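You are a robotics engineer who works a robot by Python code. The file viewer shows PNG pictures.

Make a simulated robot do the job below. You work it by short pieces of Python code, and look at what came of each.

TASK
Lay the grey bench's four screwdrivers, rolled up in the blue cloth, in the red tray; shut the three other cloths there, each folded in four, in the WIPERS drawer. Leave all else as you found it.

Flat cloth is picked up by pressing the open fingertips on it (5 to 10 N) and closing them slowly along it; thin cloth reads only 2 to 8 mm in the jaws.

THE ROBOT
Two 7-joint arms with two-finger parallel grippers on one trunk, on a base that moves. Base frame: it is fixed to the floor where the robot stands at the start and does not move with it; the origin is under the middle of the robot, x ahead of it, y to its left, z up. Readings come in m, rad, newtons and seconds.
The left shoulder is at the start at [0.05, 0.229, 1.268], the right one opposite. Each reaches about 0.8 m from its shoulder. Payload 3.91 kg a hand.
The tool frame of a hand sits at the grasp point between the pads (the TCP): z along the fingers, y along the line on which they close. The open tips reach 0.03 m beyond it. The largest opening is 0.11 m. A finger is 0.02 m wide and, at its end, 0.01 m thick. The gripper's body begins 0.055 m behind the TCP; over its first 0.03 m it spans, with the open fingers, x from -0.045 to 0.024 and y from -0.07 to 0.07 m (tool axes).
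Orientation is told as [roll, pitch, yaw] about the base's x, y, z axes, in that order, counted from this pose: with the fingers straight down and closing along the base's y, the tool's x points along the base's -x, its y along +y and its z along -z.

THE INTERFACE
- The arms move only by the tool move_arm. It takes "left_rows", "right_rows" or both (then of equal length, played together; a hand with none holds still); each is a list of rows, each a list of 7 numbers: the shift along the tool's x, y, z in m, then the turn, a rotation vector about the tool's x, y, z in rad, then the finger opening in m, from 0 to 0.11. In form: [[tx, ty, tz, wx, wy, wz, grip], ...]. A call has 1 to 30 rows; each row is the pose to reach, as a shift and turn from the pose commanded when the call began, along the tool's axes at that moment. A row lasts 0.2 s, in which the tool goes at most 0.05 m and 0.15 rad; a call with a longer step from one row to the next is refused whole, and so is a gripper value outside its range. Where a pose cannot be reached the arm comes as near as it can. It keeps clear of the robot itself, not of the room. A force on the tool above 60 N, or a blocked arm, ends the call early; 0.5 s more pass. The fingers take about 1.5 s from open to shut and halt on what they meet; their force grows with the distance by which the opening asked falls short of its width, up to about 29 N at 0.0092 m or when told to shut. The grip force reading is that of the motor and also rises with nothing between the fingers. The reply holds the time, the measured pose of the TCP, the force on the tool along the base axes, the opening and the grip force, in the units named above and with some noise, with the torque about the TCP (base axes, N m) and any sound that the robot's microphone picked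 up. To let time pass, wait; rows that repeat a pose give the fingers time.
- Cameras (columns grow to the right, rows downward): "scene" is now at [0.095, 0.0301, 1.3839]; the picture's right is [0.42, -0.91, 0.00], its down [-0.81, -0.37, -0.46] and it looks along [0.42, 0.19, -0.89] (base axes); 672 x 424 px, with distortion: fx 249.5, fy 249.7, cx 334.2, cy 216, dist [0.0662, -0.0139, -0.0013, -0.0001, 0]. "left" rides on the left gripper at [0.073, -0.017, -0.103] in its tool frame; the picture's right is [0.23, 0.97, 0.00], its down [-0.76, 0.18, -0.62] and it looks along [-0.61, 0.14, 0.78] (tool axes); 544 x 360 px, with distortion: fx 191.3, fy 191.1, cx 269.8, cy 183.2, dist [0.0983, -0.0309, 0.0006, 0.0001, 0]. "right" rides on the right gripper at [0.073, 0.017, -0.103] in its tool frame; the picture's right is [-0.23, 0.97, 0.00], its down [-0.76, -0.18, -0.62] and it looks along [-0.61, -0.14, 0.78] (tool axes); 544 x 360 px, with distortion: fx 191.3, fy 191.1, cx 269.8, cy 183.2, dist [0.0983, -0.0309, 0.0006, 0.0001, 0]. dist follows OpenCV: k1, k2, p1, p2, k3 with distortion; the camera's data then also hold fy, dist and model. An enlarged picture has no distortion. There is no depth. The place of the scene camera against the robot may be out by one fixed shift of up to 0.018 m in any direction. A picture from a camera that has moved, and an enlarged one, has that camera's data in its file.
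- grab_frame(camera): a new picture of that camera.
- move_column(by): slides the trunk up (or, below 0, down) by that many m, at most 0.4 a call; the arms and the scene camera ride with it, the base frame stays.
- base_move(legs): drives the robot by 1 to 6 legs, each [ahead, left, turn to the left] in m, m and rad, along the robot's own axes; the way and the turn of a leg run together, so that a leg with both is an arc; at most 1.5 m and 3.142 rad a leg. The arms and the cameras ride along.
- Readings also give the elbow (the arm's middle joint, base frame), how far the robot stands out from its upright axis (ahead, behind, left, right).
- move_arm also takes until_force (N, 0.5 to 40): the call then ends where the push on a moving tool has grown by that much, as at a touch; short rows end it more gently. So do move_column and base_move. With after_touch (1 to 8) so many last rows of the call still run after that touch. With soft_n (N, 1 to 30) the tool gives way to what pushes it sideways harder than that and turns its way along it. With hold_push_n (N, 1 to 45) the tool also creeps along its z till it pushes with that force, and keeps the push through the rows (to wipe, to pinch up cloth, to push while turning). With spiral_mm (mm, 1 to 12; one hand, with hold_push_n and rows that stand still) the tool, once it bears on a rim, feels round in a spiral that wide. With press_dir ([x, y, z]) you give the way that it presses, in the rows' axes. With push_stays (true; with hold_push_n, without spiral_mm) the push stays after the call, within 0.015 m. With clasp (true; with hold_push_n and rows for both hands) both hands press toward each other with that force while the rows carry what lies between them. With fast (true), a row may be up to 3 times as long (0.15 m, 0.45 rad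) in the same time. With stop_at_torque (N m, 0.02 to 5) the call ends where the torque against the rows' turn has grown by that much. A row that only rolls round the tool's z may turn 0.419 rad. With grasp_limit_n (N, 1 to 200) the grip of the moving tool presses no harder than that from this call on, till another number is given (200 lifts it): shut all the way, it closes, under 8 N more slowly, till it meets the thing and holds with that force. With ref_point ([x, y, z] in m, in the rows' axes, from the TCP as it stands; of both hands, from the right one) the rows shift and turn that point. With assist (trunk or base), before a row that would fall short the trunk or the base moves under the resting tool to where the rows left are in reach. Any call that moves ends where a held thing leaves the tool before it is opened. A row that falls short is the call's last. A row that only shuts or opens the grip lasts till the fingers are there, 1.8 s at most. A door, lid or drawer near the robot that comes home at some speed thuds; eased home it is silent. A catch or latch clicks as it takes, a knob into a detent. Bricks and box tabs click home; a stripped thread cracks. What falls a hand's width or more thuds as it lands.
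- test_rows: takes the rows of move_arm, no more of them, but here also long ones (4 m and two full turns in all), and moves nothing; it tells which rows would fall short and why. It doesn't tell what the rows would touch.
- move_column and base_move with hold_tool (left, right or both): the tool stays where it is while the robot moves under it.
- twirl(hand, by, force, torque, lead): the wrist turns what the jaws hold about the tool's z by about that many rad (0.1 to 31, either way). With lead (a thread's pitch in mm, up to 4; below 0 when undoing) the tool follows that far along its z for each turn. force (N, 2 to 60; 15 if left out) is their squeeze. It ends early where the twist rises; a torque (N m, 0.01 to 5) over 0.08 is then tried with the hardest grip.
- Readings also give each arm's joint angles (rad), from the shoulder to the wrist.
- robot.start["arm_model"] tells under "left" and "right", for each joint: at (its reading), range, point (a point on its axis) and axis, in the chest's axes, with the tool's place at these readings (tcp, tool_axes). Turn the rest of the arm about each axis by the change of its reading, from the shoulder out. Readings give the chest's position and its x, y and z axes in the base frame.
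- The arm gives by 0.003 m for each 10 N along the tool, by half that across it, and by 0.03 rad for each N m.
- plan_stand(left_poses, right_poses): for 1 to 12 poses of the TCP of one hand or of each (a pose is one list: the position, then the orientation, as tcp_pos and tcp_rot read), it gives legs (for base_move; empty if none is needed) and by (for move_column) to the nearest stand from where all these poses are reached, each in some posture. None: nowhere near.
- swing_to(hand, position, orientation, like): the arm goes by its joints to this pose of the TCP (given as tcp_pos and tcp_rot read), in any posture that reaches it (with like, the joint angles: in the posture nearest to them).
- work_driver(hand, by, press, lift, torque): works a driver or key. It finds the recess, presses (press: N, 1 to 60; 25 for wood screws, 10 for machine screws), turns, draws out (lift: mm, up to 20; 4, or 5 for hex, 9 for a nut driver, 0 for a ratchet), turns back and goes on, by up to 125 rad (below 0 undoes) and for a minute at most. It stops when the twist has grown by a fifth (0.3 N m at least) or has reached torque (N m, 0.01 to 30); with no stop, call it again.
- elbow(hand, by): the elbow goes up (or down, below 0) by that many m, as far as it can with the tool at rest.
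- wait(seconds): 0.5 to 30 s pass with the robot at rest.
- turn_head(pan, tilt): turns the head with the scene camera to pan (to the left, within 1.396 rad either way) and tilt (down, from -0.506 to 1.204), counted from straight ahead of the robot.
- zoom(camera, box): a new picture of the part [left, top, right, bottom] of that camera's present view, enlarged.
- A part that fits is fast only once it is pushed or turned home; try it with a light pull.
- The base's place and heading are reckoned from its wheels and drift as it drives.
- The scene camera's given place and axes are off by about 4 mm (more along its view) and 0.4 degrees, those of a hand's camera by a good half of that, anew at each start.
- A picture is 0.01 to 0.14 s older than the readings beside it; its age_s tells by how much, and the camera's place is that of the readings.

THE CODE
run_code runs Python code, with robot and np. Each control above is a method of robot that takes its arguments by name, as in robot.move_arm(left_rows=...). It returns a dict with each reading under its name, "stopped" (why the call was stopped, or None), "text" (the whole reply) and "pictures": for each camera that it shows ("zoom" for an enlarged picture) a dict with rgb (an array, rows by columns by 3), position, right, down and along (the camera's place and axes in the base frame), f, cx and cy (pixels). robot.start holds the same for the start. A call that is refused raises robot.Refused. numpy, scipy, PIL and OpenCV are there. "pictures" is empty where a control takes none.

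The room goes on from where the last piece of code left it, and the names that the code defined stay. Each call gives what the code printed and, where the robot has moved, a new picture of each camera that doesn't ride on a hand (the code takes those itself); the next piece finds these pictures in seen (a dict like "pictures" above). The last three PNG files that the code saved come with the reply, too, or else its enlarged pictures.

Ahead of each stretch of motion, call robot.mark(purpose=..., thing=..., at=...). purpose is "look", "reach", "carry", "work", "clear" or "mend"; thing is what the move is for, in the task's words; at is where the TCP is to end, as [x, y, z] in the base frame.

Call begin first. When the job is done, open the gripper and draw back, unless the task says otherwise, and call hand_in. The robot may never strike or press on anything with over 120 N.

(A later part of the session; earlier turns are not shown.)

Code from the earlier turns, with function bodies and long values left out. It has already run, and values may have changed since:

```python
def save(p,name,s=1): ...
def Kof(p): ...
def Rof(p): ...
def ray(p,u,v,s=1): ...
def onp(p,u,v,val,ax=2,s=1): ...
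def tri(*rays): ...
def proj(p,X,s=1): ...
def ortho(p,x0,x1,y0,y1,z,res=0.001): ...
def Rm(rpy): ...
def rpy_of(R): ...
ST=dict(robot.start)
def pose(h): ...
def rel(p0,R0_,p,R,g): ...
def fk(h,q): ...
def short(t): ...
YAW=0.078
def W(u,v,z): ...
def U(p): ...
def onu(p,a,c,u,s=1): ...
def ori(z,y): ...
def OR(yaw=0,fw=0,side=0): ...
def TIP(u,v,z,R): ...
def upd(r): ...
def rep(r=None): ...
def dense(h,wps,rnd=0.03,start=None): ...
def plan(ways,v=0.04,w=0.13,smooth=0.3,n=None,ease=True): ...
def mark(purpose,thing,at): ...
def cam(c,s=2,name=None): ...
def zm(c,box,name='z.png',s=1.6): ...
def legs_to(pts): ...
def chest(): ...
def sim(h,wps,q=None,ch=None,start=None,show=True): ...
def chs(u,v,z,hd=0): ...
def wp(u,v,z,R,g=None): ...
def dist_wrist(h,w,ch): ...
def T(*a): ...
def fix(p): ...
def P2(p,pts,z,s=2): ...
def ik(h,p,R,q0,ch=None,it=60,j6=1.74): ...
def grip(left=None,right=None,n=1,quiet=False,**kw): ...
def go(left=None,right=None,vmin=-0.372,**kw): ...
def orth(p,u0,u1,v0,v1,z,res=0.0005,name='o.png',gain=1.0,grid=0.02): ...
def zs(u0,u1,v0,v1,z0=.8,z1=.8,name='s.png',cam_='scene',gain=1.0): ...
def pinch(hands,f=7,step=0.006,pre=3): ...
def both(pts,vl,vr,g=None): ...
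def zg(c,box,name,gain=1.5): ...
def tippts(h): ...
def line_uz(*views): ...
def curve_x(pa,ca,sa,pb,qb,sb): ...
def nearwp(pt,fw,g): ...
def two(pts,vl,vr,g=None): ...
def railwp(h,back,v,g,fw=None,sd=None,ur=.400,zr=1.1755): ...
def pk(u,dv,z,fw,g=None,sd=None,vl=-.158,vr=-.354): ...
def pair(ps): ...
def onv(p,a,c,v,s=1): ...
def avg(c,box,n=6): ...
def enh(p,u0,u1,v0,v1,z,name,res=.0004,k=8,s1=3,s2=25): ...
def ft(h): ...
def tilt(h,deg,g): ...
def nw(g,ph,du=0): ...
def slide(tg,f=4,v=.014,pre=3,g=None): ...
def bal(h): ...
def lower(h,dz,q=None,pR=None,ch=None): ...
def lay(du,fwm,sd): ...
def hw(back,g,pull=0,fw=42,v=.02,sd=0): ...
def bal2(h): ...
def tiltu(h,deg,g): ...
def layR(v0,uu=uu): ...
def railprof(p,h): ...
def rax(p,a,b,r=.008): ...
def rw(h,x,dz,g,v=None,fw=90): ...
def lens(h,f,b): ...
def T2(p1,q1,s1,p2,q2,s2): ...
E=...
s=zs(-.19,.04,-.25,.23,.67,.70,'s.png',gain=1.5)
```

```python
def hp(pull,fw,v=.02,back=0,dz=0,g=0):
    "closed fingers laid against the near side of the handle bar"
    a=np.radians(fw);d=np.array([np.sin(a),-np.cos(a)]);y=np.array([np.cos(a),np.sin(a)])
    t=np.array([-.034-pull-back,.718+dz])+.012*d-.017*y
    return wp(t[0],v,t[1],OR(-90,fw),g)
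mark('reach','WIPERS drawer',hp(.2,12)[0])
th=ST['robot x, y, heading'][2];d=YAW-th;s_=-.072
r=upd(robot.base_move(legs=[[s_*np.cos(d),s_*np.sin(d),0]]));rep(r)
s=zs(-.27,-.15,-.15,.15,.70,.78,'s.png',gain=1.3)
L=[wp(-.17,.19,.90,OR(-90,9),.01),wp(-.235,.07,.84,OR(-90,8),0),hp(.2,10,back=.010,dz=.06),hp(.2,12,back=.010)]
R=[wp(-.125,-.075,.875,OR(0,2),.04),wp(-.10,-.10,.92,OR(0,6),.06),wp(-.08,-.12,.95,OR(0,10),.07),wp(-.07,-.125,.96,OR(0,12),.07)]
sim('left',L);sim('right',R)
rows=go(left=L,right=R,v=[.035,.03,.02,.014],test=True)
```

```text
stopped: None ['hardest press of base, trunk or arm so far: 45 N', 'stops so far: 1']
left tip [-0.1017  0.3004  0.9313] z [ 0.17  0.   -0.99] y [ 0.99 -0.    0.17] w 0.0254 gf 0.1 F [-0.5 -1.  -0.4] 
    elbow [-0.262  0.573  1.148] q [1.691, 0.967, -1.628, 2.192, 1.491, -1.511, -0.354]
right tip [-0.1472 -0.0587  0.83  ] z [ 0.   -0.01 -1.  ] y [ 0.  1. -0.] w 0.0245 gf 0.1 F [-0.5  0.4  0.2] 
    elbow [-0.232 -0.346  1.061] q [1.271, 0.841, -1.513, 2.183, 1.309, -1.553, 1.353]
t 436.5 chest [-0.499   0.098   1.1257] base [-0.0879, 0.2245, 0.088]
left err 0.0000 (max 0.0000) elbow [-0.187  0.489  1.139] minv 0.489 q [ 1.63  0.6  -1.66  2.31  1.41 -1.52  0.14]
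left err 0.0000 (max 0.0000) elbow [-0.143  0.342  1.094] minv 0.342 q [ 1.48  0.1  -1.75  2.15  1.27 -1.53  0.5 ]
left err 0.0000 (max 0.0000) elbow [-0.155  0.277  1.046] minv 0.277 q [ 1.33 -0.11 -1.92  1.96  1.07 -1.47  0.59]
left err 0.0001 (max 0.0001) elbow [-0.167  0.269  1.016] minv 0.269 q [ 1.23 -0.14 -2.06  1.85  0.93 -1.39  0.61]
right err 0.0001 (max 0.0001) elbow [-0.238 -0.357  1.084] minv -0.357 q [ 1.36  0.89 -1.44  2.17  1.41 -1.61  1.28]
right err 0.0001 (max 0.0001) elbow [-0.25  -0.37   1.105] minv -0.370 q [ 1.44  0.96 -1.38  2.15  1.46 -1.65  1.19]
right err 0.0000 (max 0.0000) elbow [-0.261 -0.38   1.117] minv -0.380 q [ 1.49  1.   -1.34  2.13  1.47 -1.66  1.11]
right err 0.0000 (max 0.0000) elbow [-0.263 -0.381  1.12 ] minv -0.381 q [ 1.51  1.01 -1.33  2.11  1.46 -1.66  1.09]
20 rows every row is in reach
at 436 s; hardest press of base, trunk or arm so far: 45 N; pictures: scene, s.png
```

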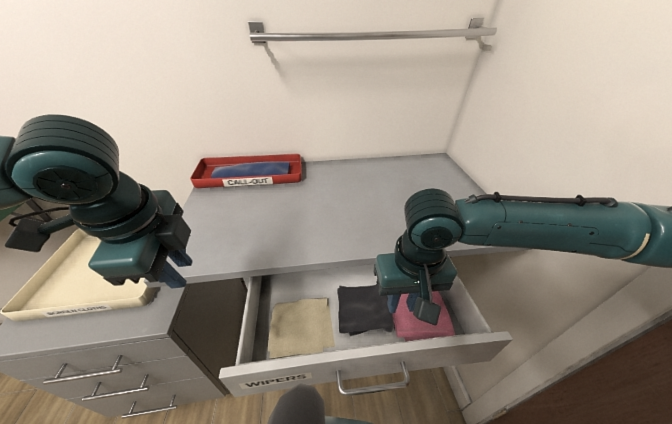

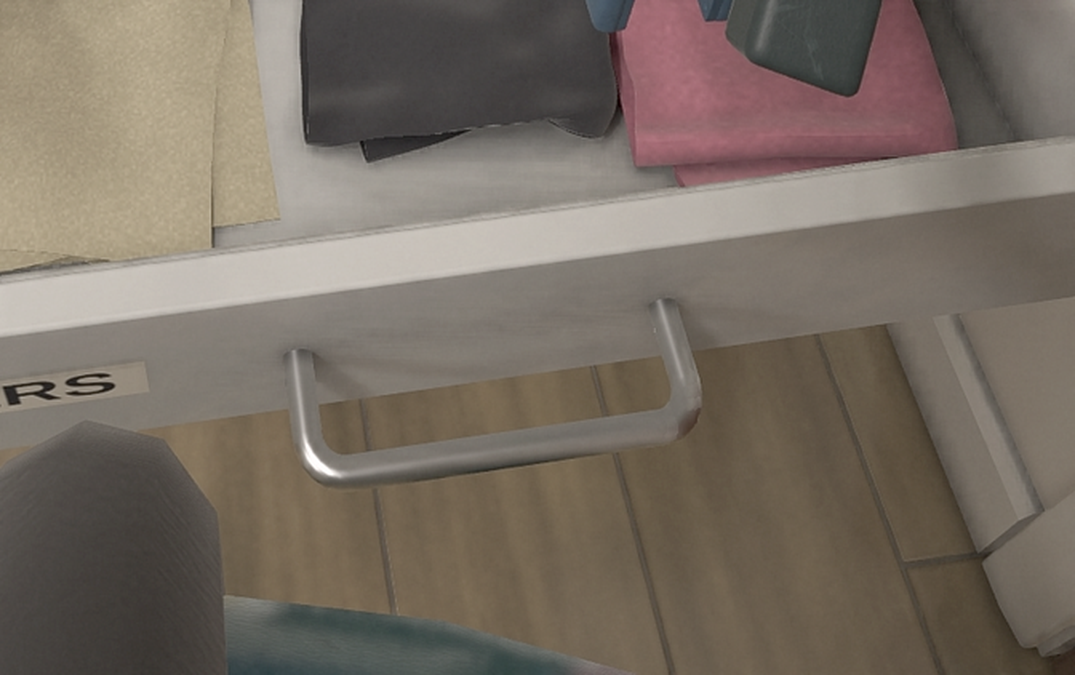

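```python
print(P2(s,[(350,470),(660,428),(300,355),(663,303)],.717,1.6))
R=[wp(-.125,-.062,.87,OR(0,1),.04),wp(-.09,-.07,.915,OR(0,4),.06),wp(-.06,-.078,.945,OR(0,7),.07),wp(-.045,-.08,.955,OR(0,8),.07)]
sim('right',R)
Pp=[hp(.19,13),hp(.14,20),hp(.08,27),hp(.02,30)]
q,_=sim('left',L,show=False);sim('left',Pp+[hp(0,30)],q=q,start=L[-1][:2])
rows=go(left=L,right=R,v=[.035,.03,.02,.014],test=True)
print(robot.test_rows(**plan({'left':L+Pp+[hp(-.01,30)]},v=.04))['text'])
```

```text
[[-0.2357  0.0497  0.717 ]
 [-0.2353 -0.053   0.717 ]
 [-0.2011  0.0616  0.717 ]
 [-0.1989 -0.0656  0.717 ]]
right err 0.0001 (max 0.0001) elbow [-0.227 -0.346  1.08 ] minv -0.346 q [ 1.35  0.84 -1.45  2.14  1.41 -1.61  1.3 ]
right err 0.0001 (max 0.0001) elbow [-0.223 -0.345  1.101] minv -0.346 q [ 1.44  0.83 -1.39  2.07  1.47 -1.66  1.23]
right err 0.0000 (max 0.0000) elbow [-0.22  -0.343  1.114] minv -0.346 q [ 1.5   0.83 -1.36  1.99  1.48 -1.69  1.16]
right err 0.0000 (max 0.0000) elbow [-0.217 -0.34   1.118] minv -0.346 q [ 1.52  0.81 -1.35  1.94  1.48 -1.69  1.12]
left err 0.0000 (max 0.0000) elbow [-0.164  0.274  1.021] minv 0.270 q [ 1.25 -0.13 -2.06  1.82  0.93 -1.36  0.57]
left err 0.0001 (max 0.0001) elbow [-0.16   0.275  1.03 ] minv 0.270 q [ 1.28 -0.12 -2.08  1.75  0.86 -1.34  0.54]
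left err 0.0001 (max 0.0001) elbow [-0.158  0.277  1.038] minv 0.270 q [ 1.31 -0.12 -2.11  1.64  0.78 -1.29  0.5 ]
left err 0.0001 (max 0.0001) elbow [-0.156  0.279  1.042] minv 0.270 q [ 1.33 -0.11 -2.11  1.48  0.78 -1.19  0.39]
left err 0.0000 (max 0.0000) elbow [-0.156  0.278  1.043] minv 0.270 q [ 1.33 -0.11 -2.1   1.42  0.81 -1.15  0.33]
20 rows every row is in reach
left hand would fall short: row 18, 19 (row 18: the arm would meet the other arm; short by 0.013 m and 0.017 rad; another posture of the arm reaches the last pose; with assist the robot looks for a place from which the rows are in reach)
at 436 s; hardest press of base, trunk or arm so far: 45 N; pictures: scene
```

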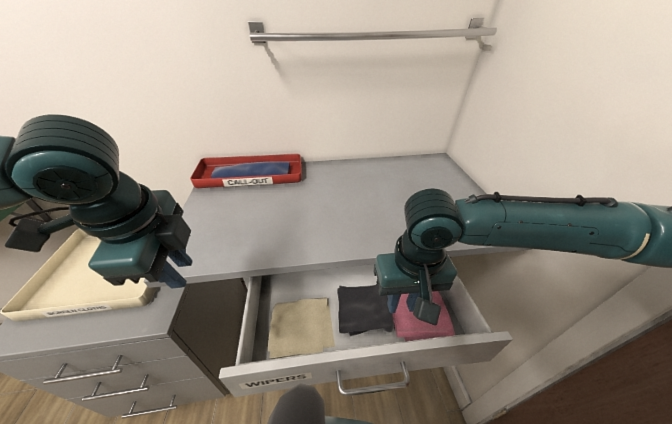

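```python
mark('reach','WIPERS drawer',L[-1][0])
r=go(left=L,right=R,v=[.035,.03,.02,.014])
a=cam('left')
Pp=[hp(.195,12),hp(.14,20),hp(.08,27),hp(.018,30)]
rows=go(left=Pp,v=[.005,.011,.012,.009],test=True)
```

```text
stopped: None ["left joints allow a turn about the tool's z of: [3.84, -3.142]", "right joints allow a turn about the tool's z of: [1.92, -4.014]", 'hardest press of base, trunk or arm so far: 45 N', 'stops so far: 1']
left tip [-0.2581  0.0198  0.702 ] z [ 0.2   0.   -0.98] y [0.98 0.   0.2 ] w 0.0 gf 22.7 F [-0.3 -0.9 -0.3] 
    elbow [-0.168  0.269  1.016] q [1.229, -0.141, -2.063, 1.843, 0.927, -1.381, 0.607]
right tip [-0.0449 -0.0803  0.9546] z [ 0.14  0.   -0.99] y [0. 1. 0.] w 0.0684 gf 0.0 F [-0.4  0.1  0. ] 
    elbow [-0.217 -0.34   1.118] q [1.513, 0.813, -1.349, 1.946, 1.47, -1.688, 1.122]
t 441.1 chest [-0.4991  0.0981  1.1268] base [-0.0883, 0.2245, 0.088]
22 rows every row is in reach
at 441 s; hardest press of base, trunk or arm so far: 45 N; pictures: scene, left.png
```

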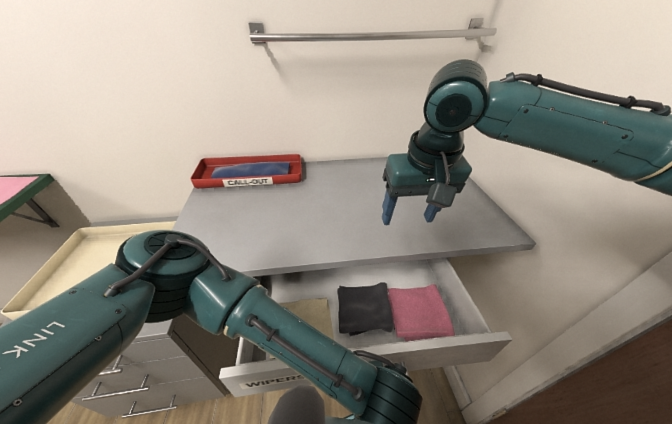

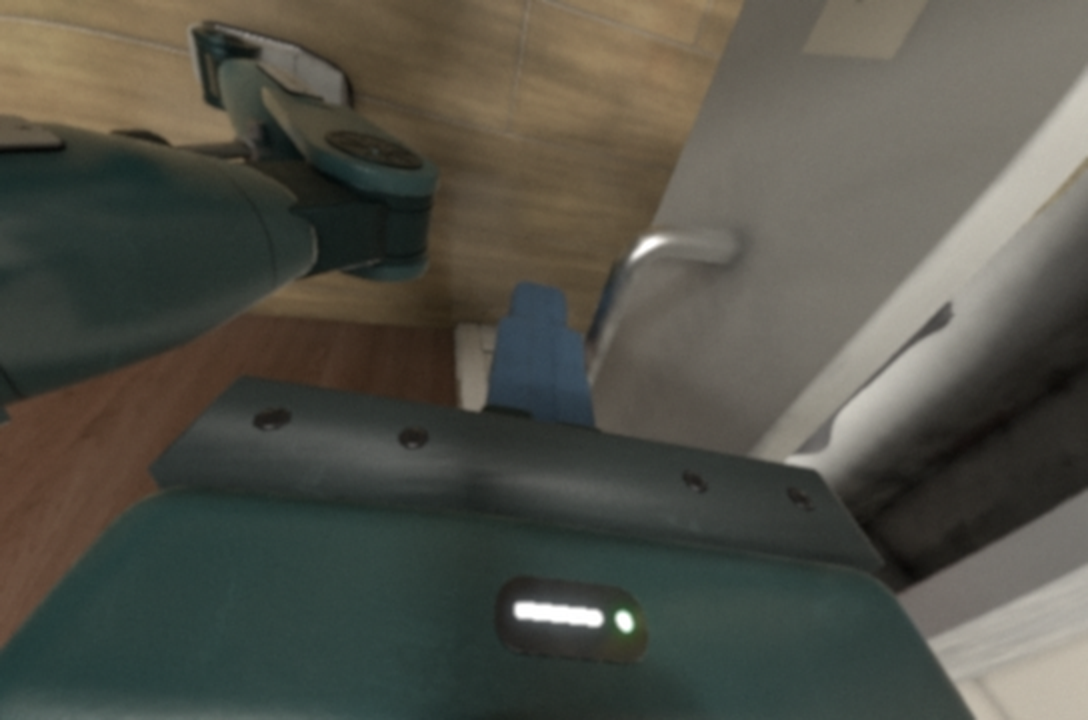

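```python
mark('work','WIPERS drawer',hp(0,30)[0])
r=go(left=Pp,v=[.005,.011,.012,.008])
Fl=ft('left')[0]
assert r['stopped'] is None and abs(Fl[0])<9,Fl
r=go(left=[hp(-.008,30)],v=.0025,until_force=7)
a=cam('left')
```

```text
stopped: None ["left joints allow a turn about the tool's z of: [3.665, -3.491]", 'hardest press of base, trunk or arm so far: 45 N', 'stops so far: 1']
left tip [-0.061   0.0199  0.6995] z [ 0.5  -0.   -0.87] y [ 0.87 -0.    0.5 ] w 0.0 gf 23.0 F [-1.8 -0.2 -1.2] 
    elbow [-0.156  0.278  1.043] q [1.33, -0.113, -2.11, 1.477, 0.787, -1.19, 0.386]
right tip [-0.045  -0.0803  0.9547] z [ 0.14  0.   -0.99] y [0. 1. 0.] w 0.0684 gf 0.0 F [-0.4  0.4  0. ] 
    elbow [-0.217 -0.34   1.117] q [1.515, 0.813, -1.347, 1.946, 1.471, -1.691, 1.122]
t 446.0 chest [-0.499   0.0979  1.1257] base [-0.0883, 0.2245, 0.088]
stopped: stopped in row 12 (left hand): the force on the tool changed by as much as was asked; the commanded pose now lies on the row's line, as far along as the tool got ["left joints allow a turn about the tool's z of: [3.491, -3.491]", 'heard: thud', 'hardest press of base, trunk or arm so far: 45 N', 'stops so far: 1', "stopped in row 12 (left hand): the force on the tool changed by as much as was asked; the commanded pose now lies on the row's line, as far along as the tool got"]
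left tip [-0.039   0.0197  0.6995] z [ 0.5  -0.   -0.87] y [ 0.87 -0.    0.5 ] w 0.0 gf 22.5 F [-1.8 -0.3 -0.9] 
    elbow [-0.156  0.279  1.042] q [1.328, -0.11, -2.096, 1.405, 0.806, -1.148, 0.318]
right tip [-0.045  -0.0803  0.9546] z [ 0.14  0.   -0.99] y [0. 1. 0.] w 0.0684 gf 0.0 F [-0.3  0.3  0.1] 
    elbow [-0.217 -0.34   1.117] q [1.515, 0.813, -1.347, 1.946, 1.471, -1.691, 1.122]
t 449.1 chest [-0.499   0.0979  1.1257] base [-0.0882, 0.2245, 0.088]
at 449 s; hardest press of base, trunk or arm so far: 45 N; pictures: scene, left.png
```

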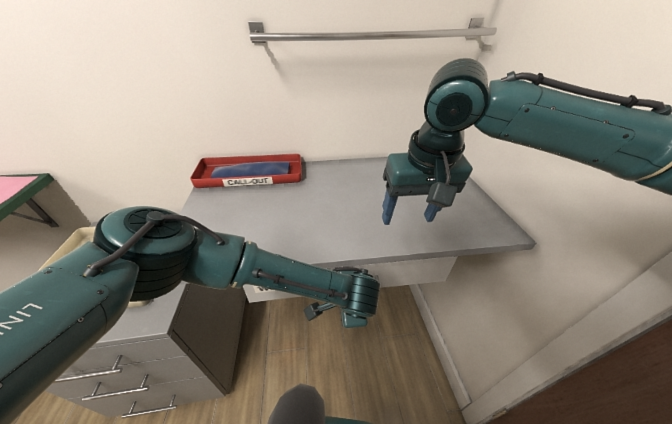

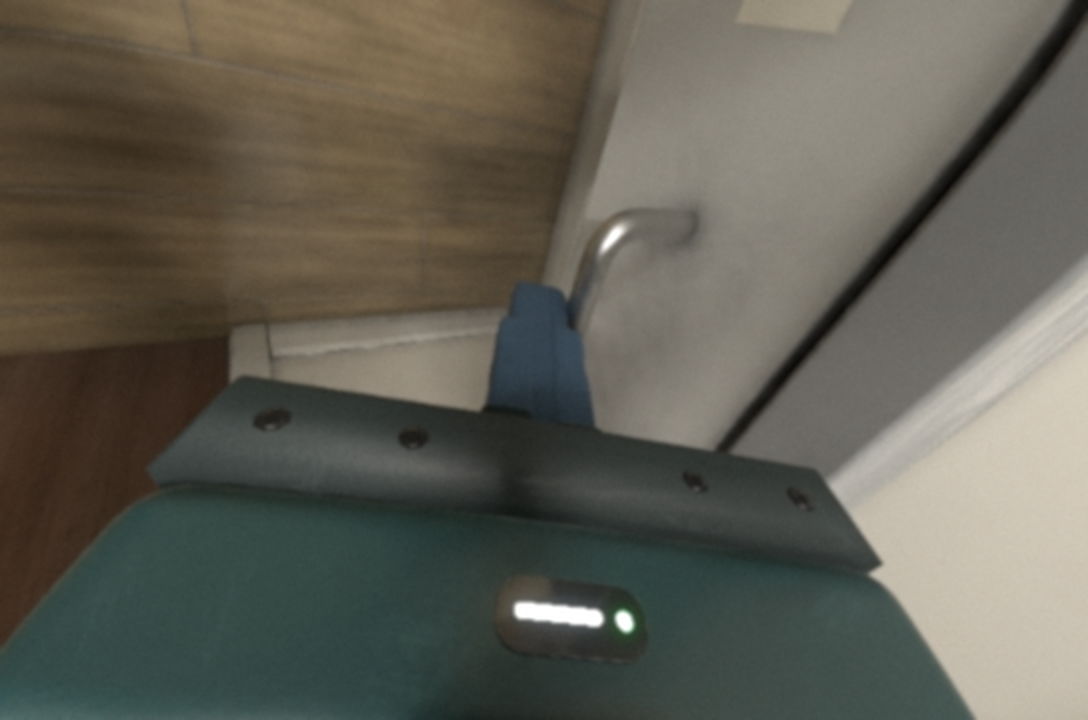

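```python
L=[wp(-.075,.022,.712,OR(-90,27),0),wp(-.13,.07,.79,OR(-90,18),.025),wp(-.15,.18,.89,OR(-90,11),.06),wp(-.13,.25,.95,OR(-90,10),.07)]
sim('left',L)
mark('clear','WIPERS drawer',L[-1][0])
r=go(left=L,v=[.014,.028,.035,.03])
s=zs(-.07,.03,-.28,.28,.64,.81,'s.png',gain=1.3)
p=cam('scene')
```

```text
left err 0.0000 (max 0.0000) elbow [-0.153  0.286  1.05 ] minv 0.280 q [ 1.35 -0.09 -2.07  1.54  0.84 -1.22  0.36]
left err 0.0000 (max 0.0000) elbow [-0.142  0.347  1.102] minv 0.280 q [ 1.52  0.11 -1.95  1.92  1.07 -1.33  0.36]
left err 0.0000 (max 0.0000) elbow [-0.181  0.474  1.168] minv 0.280 q [ 1.74  0.54 -1.81  2.25  1.4  -1.38  0.14]
left err 0.0000 (max 0.0000) elbow [-0.236  0.542  1.19 ] minv 0.280 q [ 1.87  0.82 -1.74  2.26  1.59 -1.45 -0.14]
stopped: None ["left joints allow a turn about the tool's z of: [2.793, -3.142]", 'hardest press of base, trunk or arm so far: 45 N', 'stops so far: 1']
left tip [-0.1297  0.25    0.9501] z [ 0.18 -0.01 -0.98] y [ 0.98 -0.01  0.18] w 0.0709 gf 0.1 F [-0.2 -1.  -0.2] 
    elbow [-0.236  0.543  1.186] q [1.854, 0.824, -1.721, 2.264, 1.58, -1.461, -0.15]
right tip [-0.045  -0.0804  0.9546] z [ 0.14  0.   -0.99] y [0. 1. 0.] w 0.0684 gf 0.0 F [-0.4  0.4  0.2] 
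    elbow [-0.217 -0.34   1.118] q [1.513, 0.813, -1.349, 1.946, 1.471, -1.691, 1.122]
t 452.9 chest [-0.499   0.0979  1.1262] base [-0.0883, 0.2245, 0.088]
at 453 s; hardest press of base, trunk or arm so far: 45 N; pictures: scene, s.png, scene.png
```

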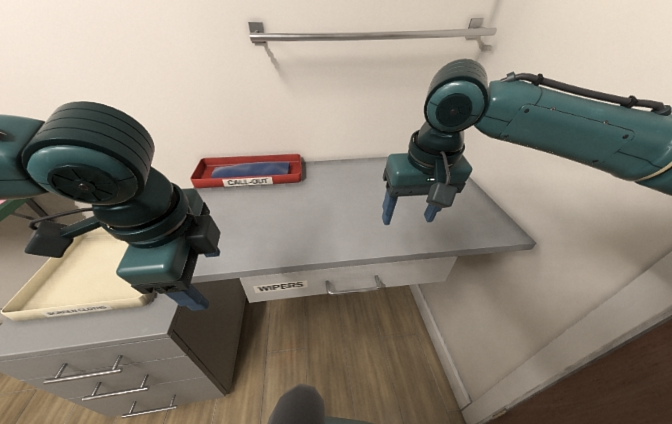

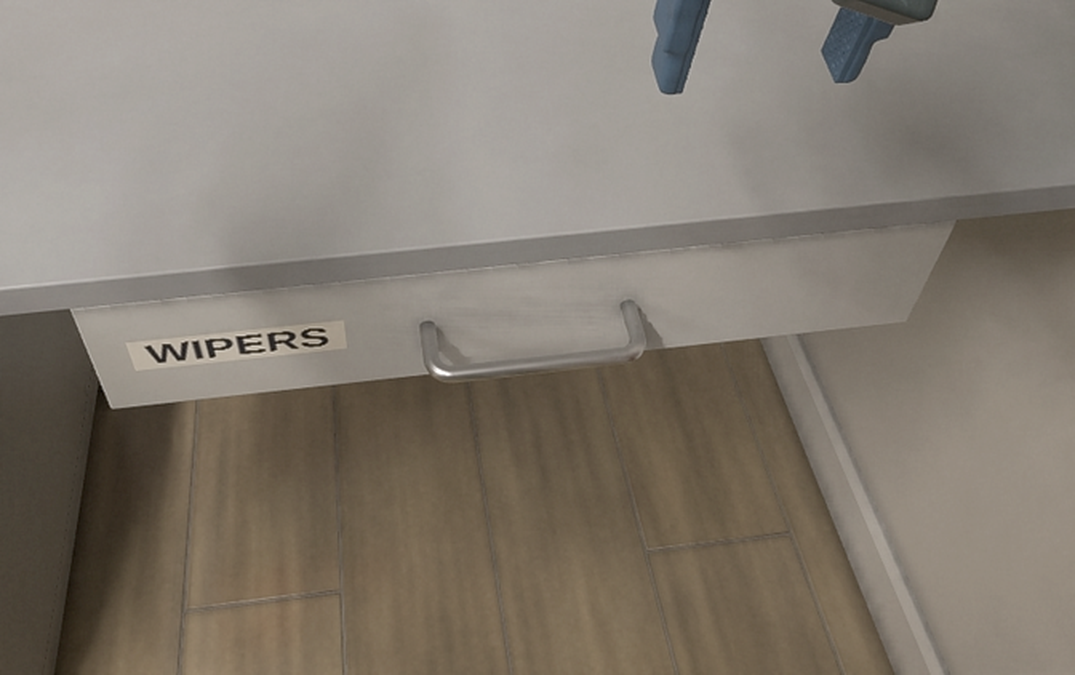

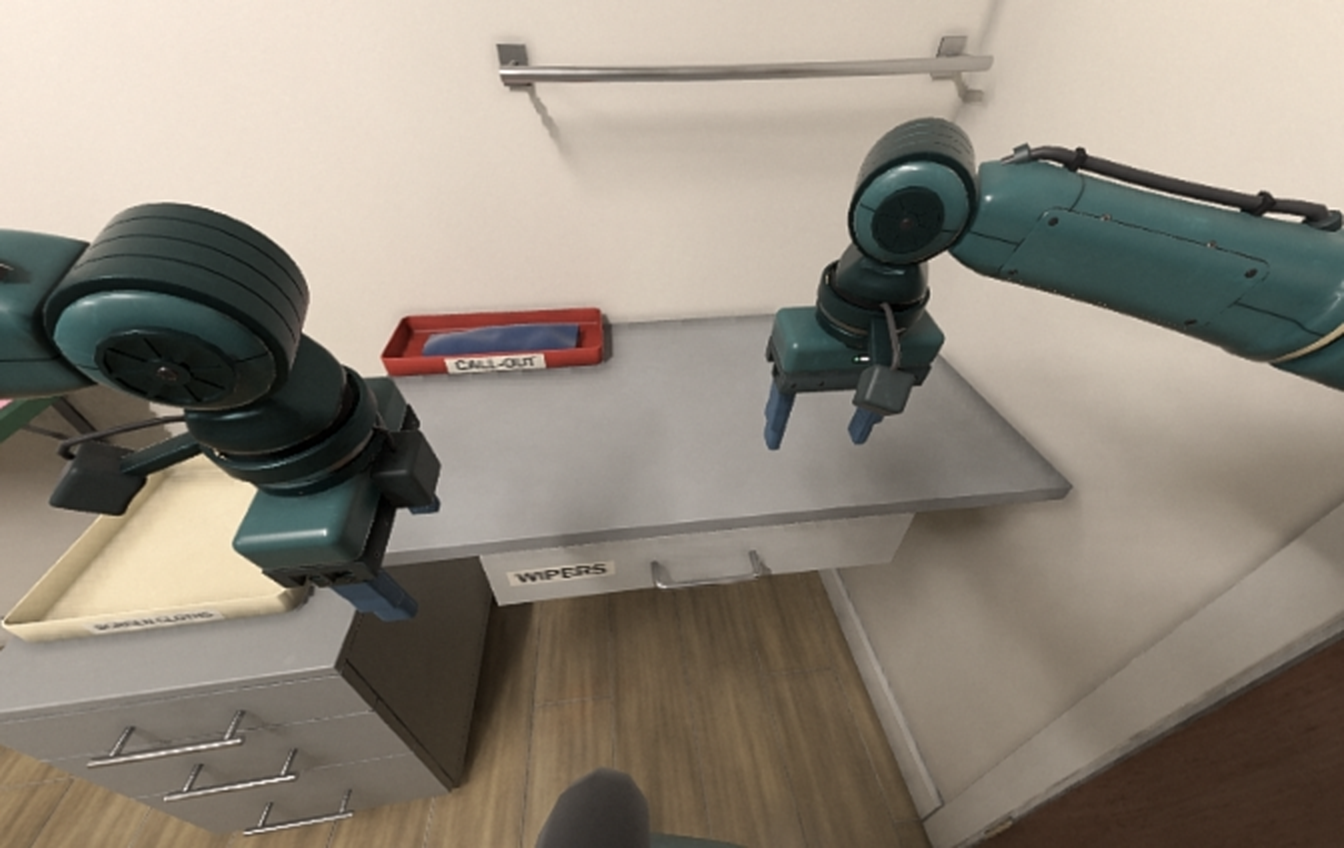

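```python
print(P2(s,[(450,375),(620,355),(428,324),(627,303)],.717,1.6))
save(robot.start['pictures']['scene'],'start.png',2)
```

```text
[[-0.0365  0.0552  0.717 ]
 [-0.0343 -0.0487  0.717 ]
 [ 0.0004  0.0651  0.717 ]
 [ 0.002  -0.0617  0.717 ]]
at 453 s; hardest press of base, trunk or arm so far: 45 N; pictures: start.png
```

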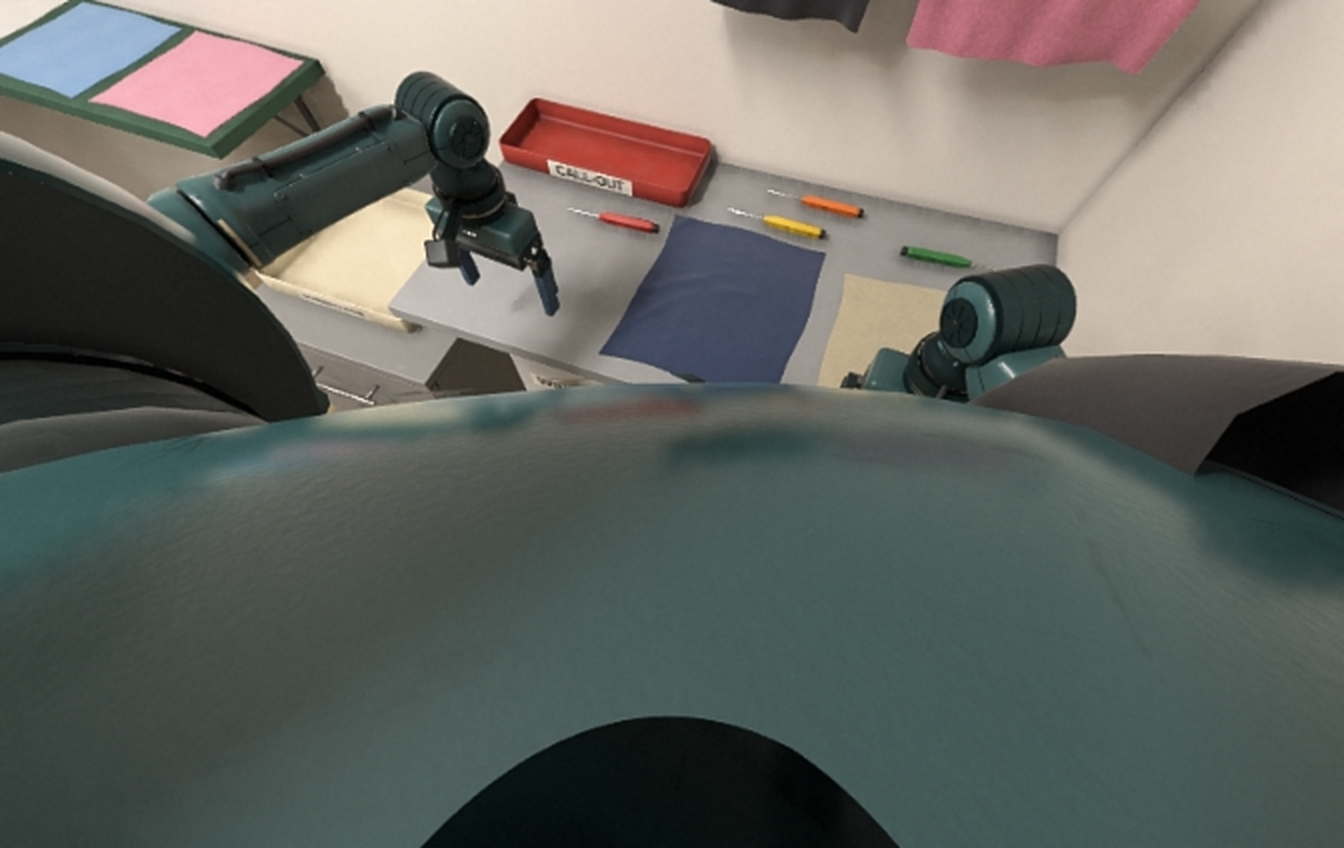

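Request:
hand_in()

```text
Handed in.
```

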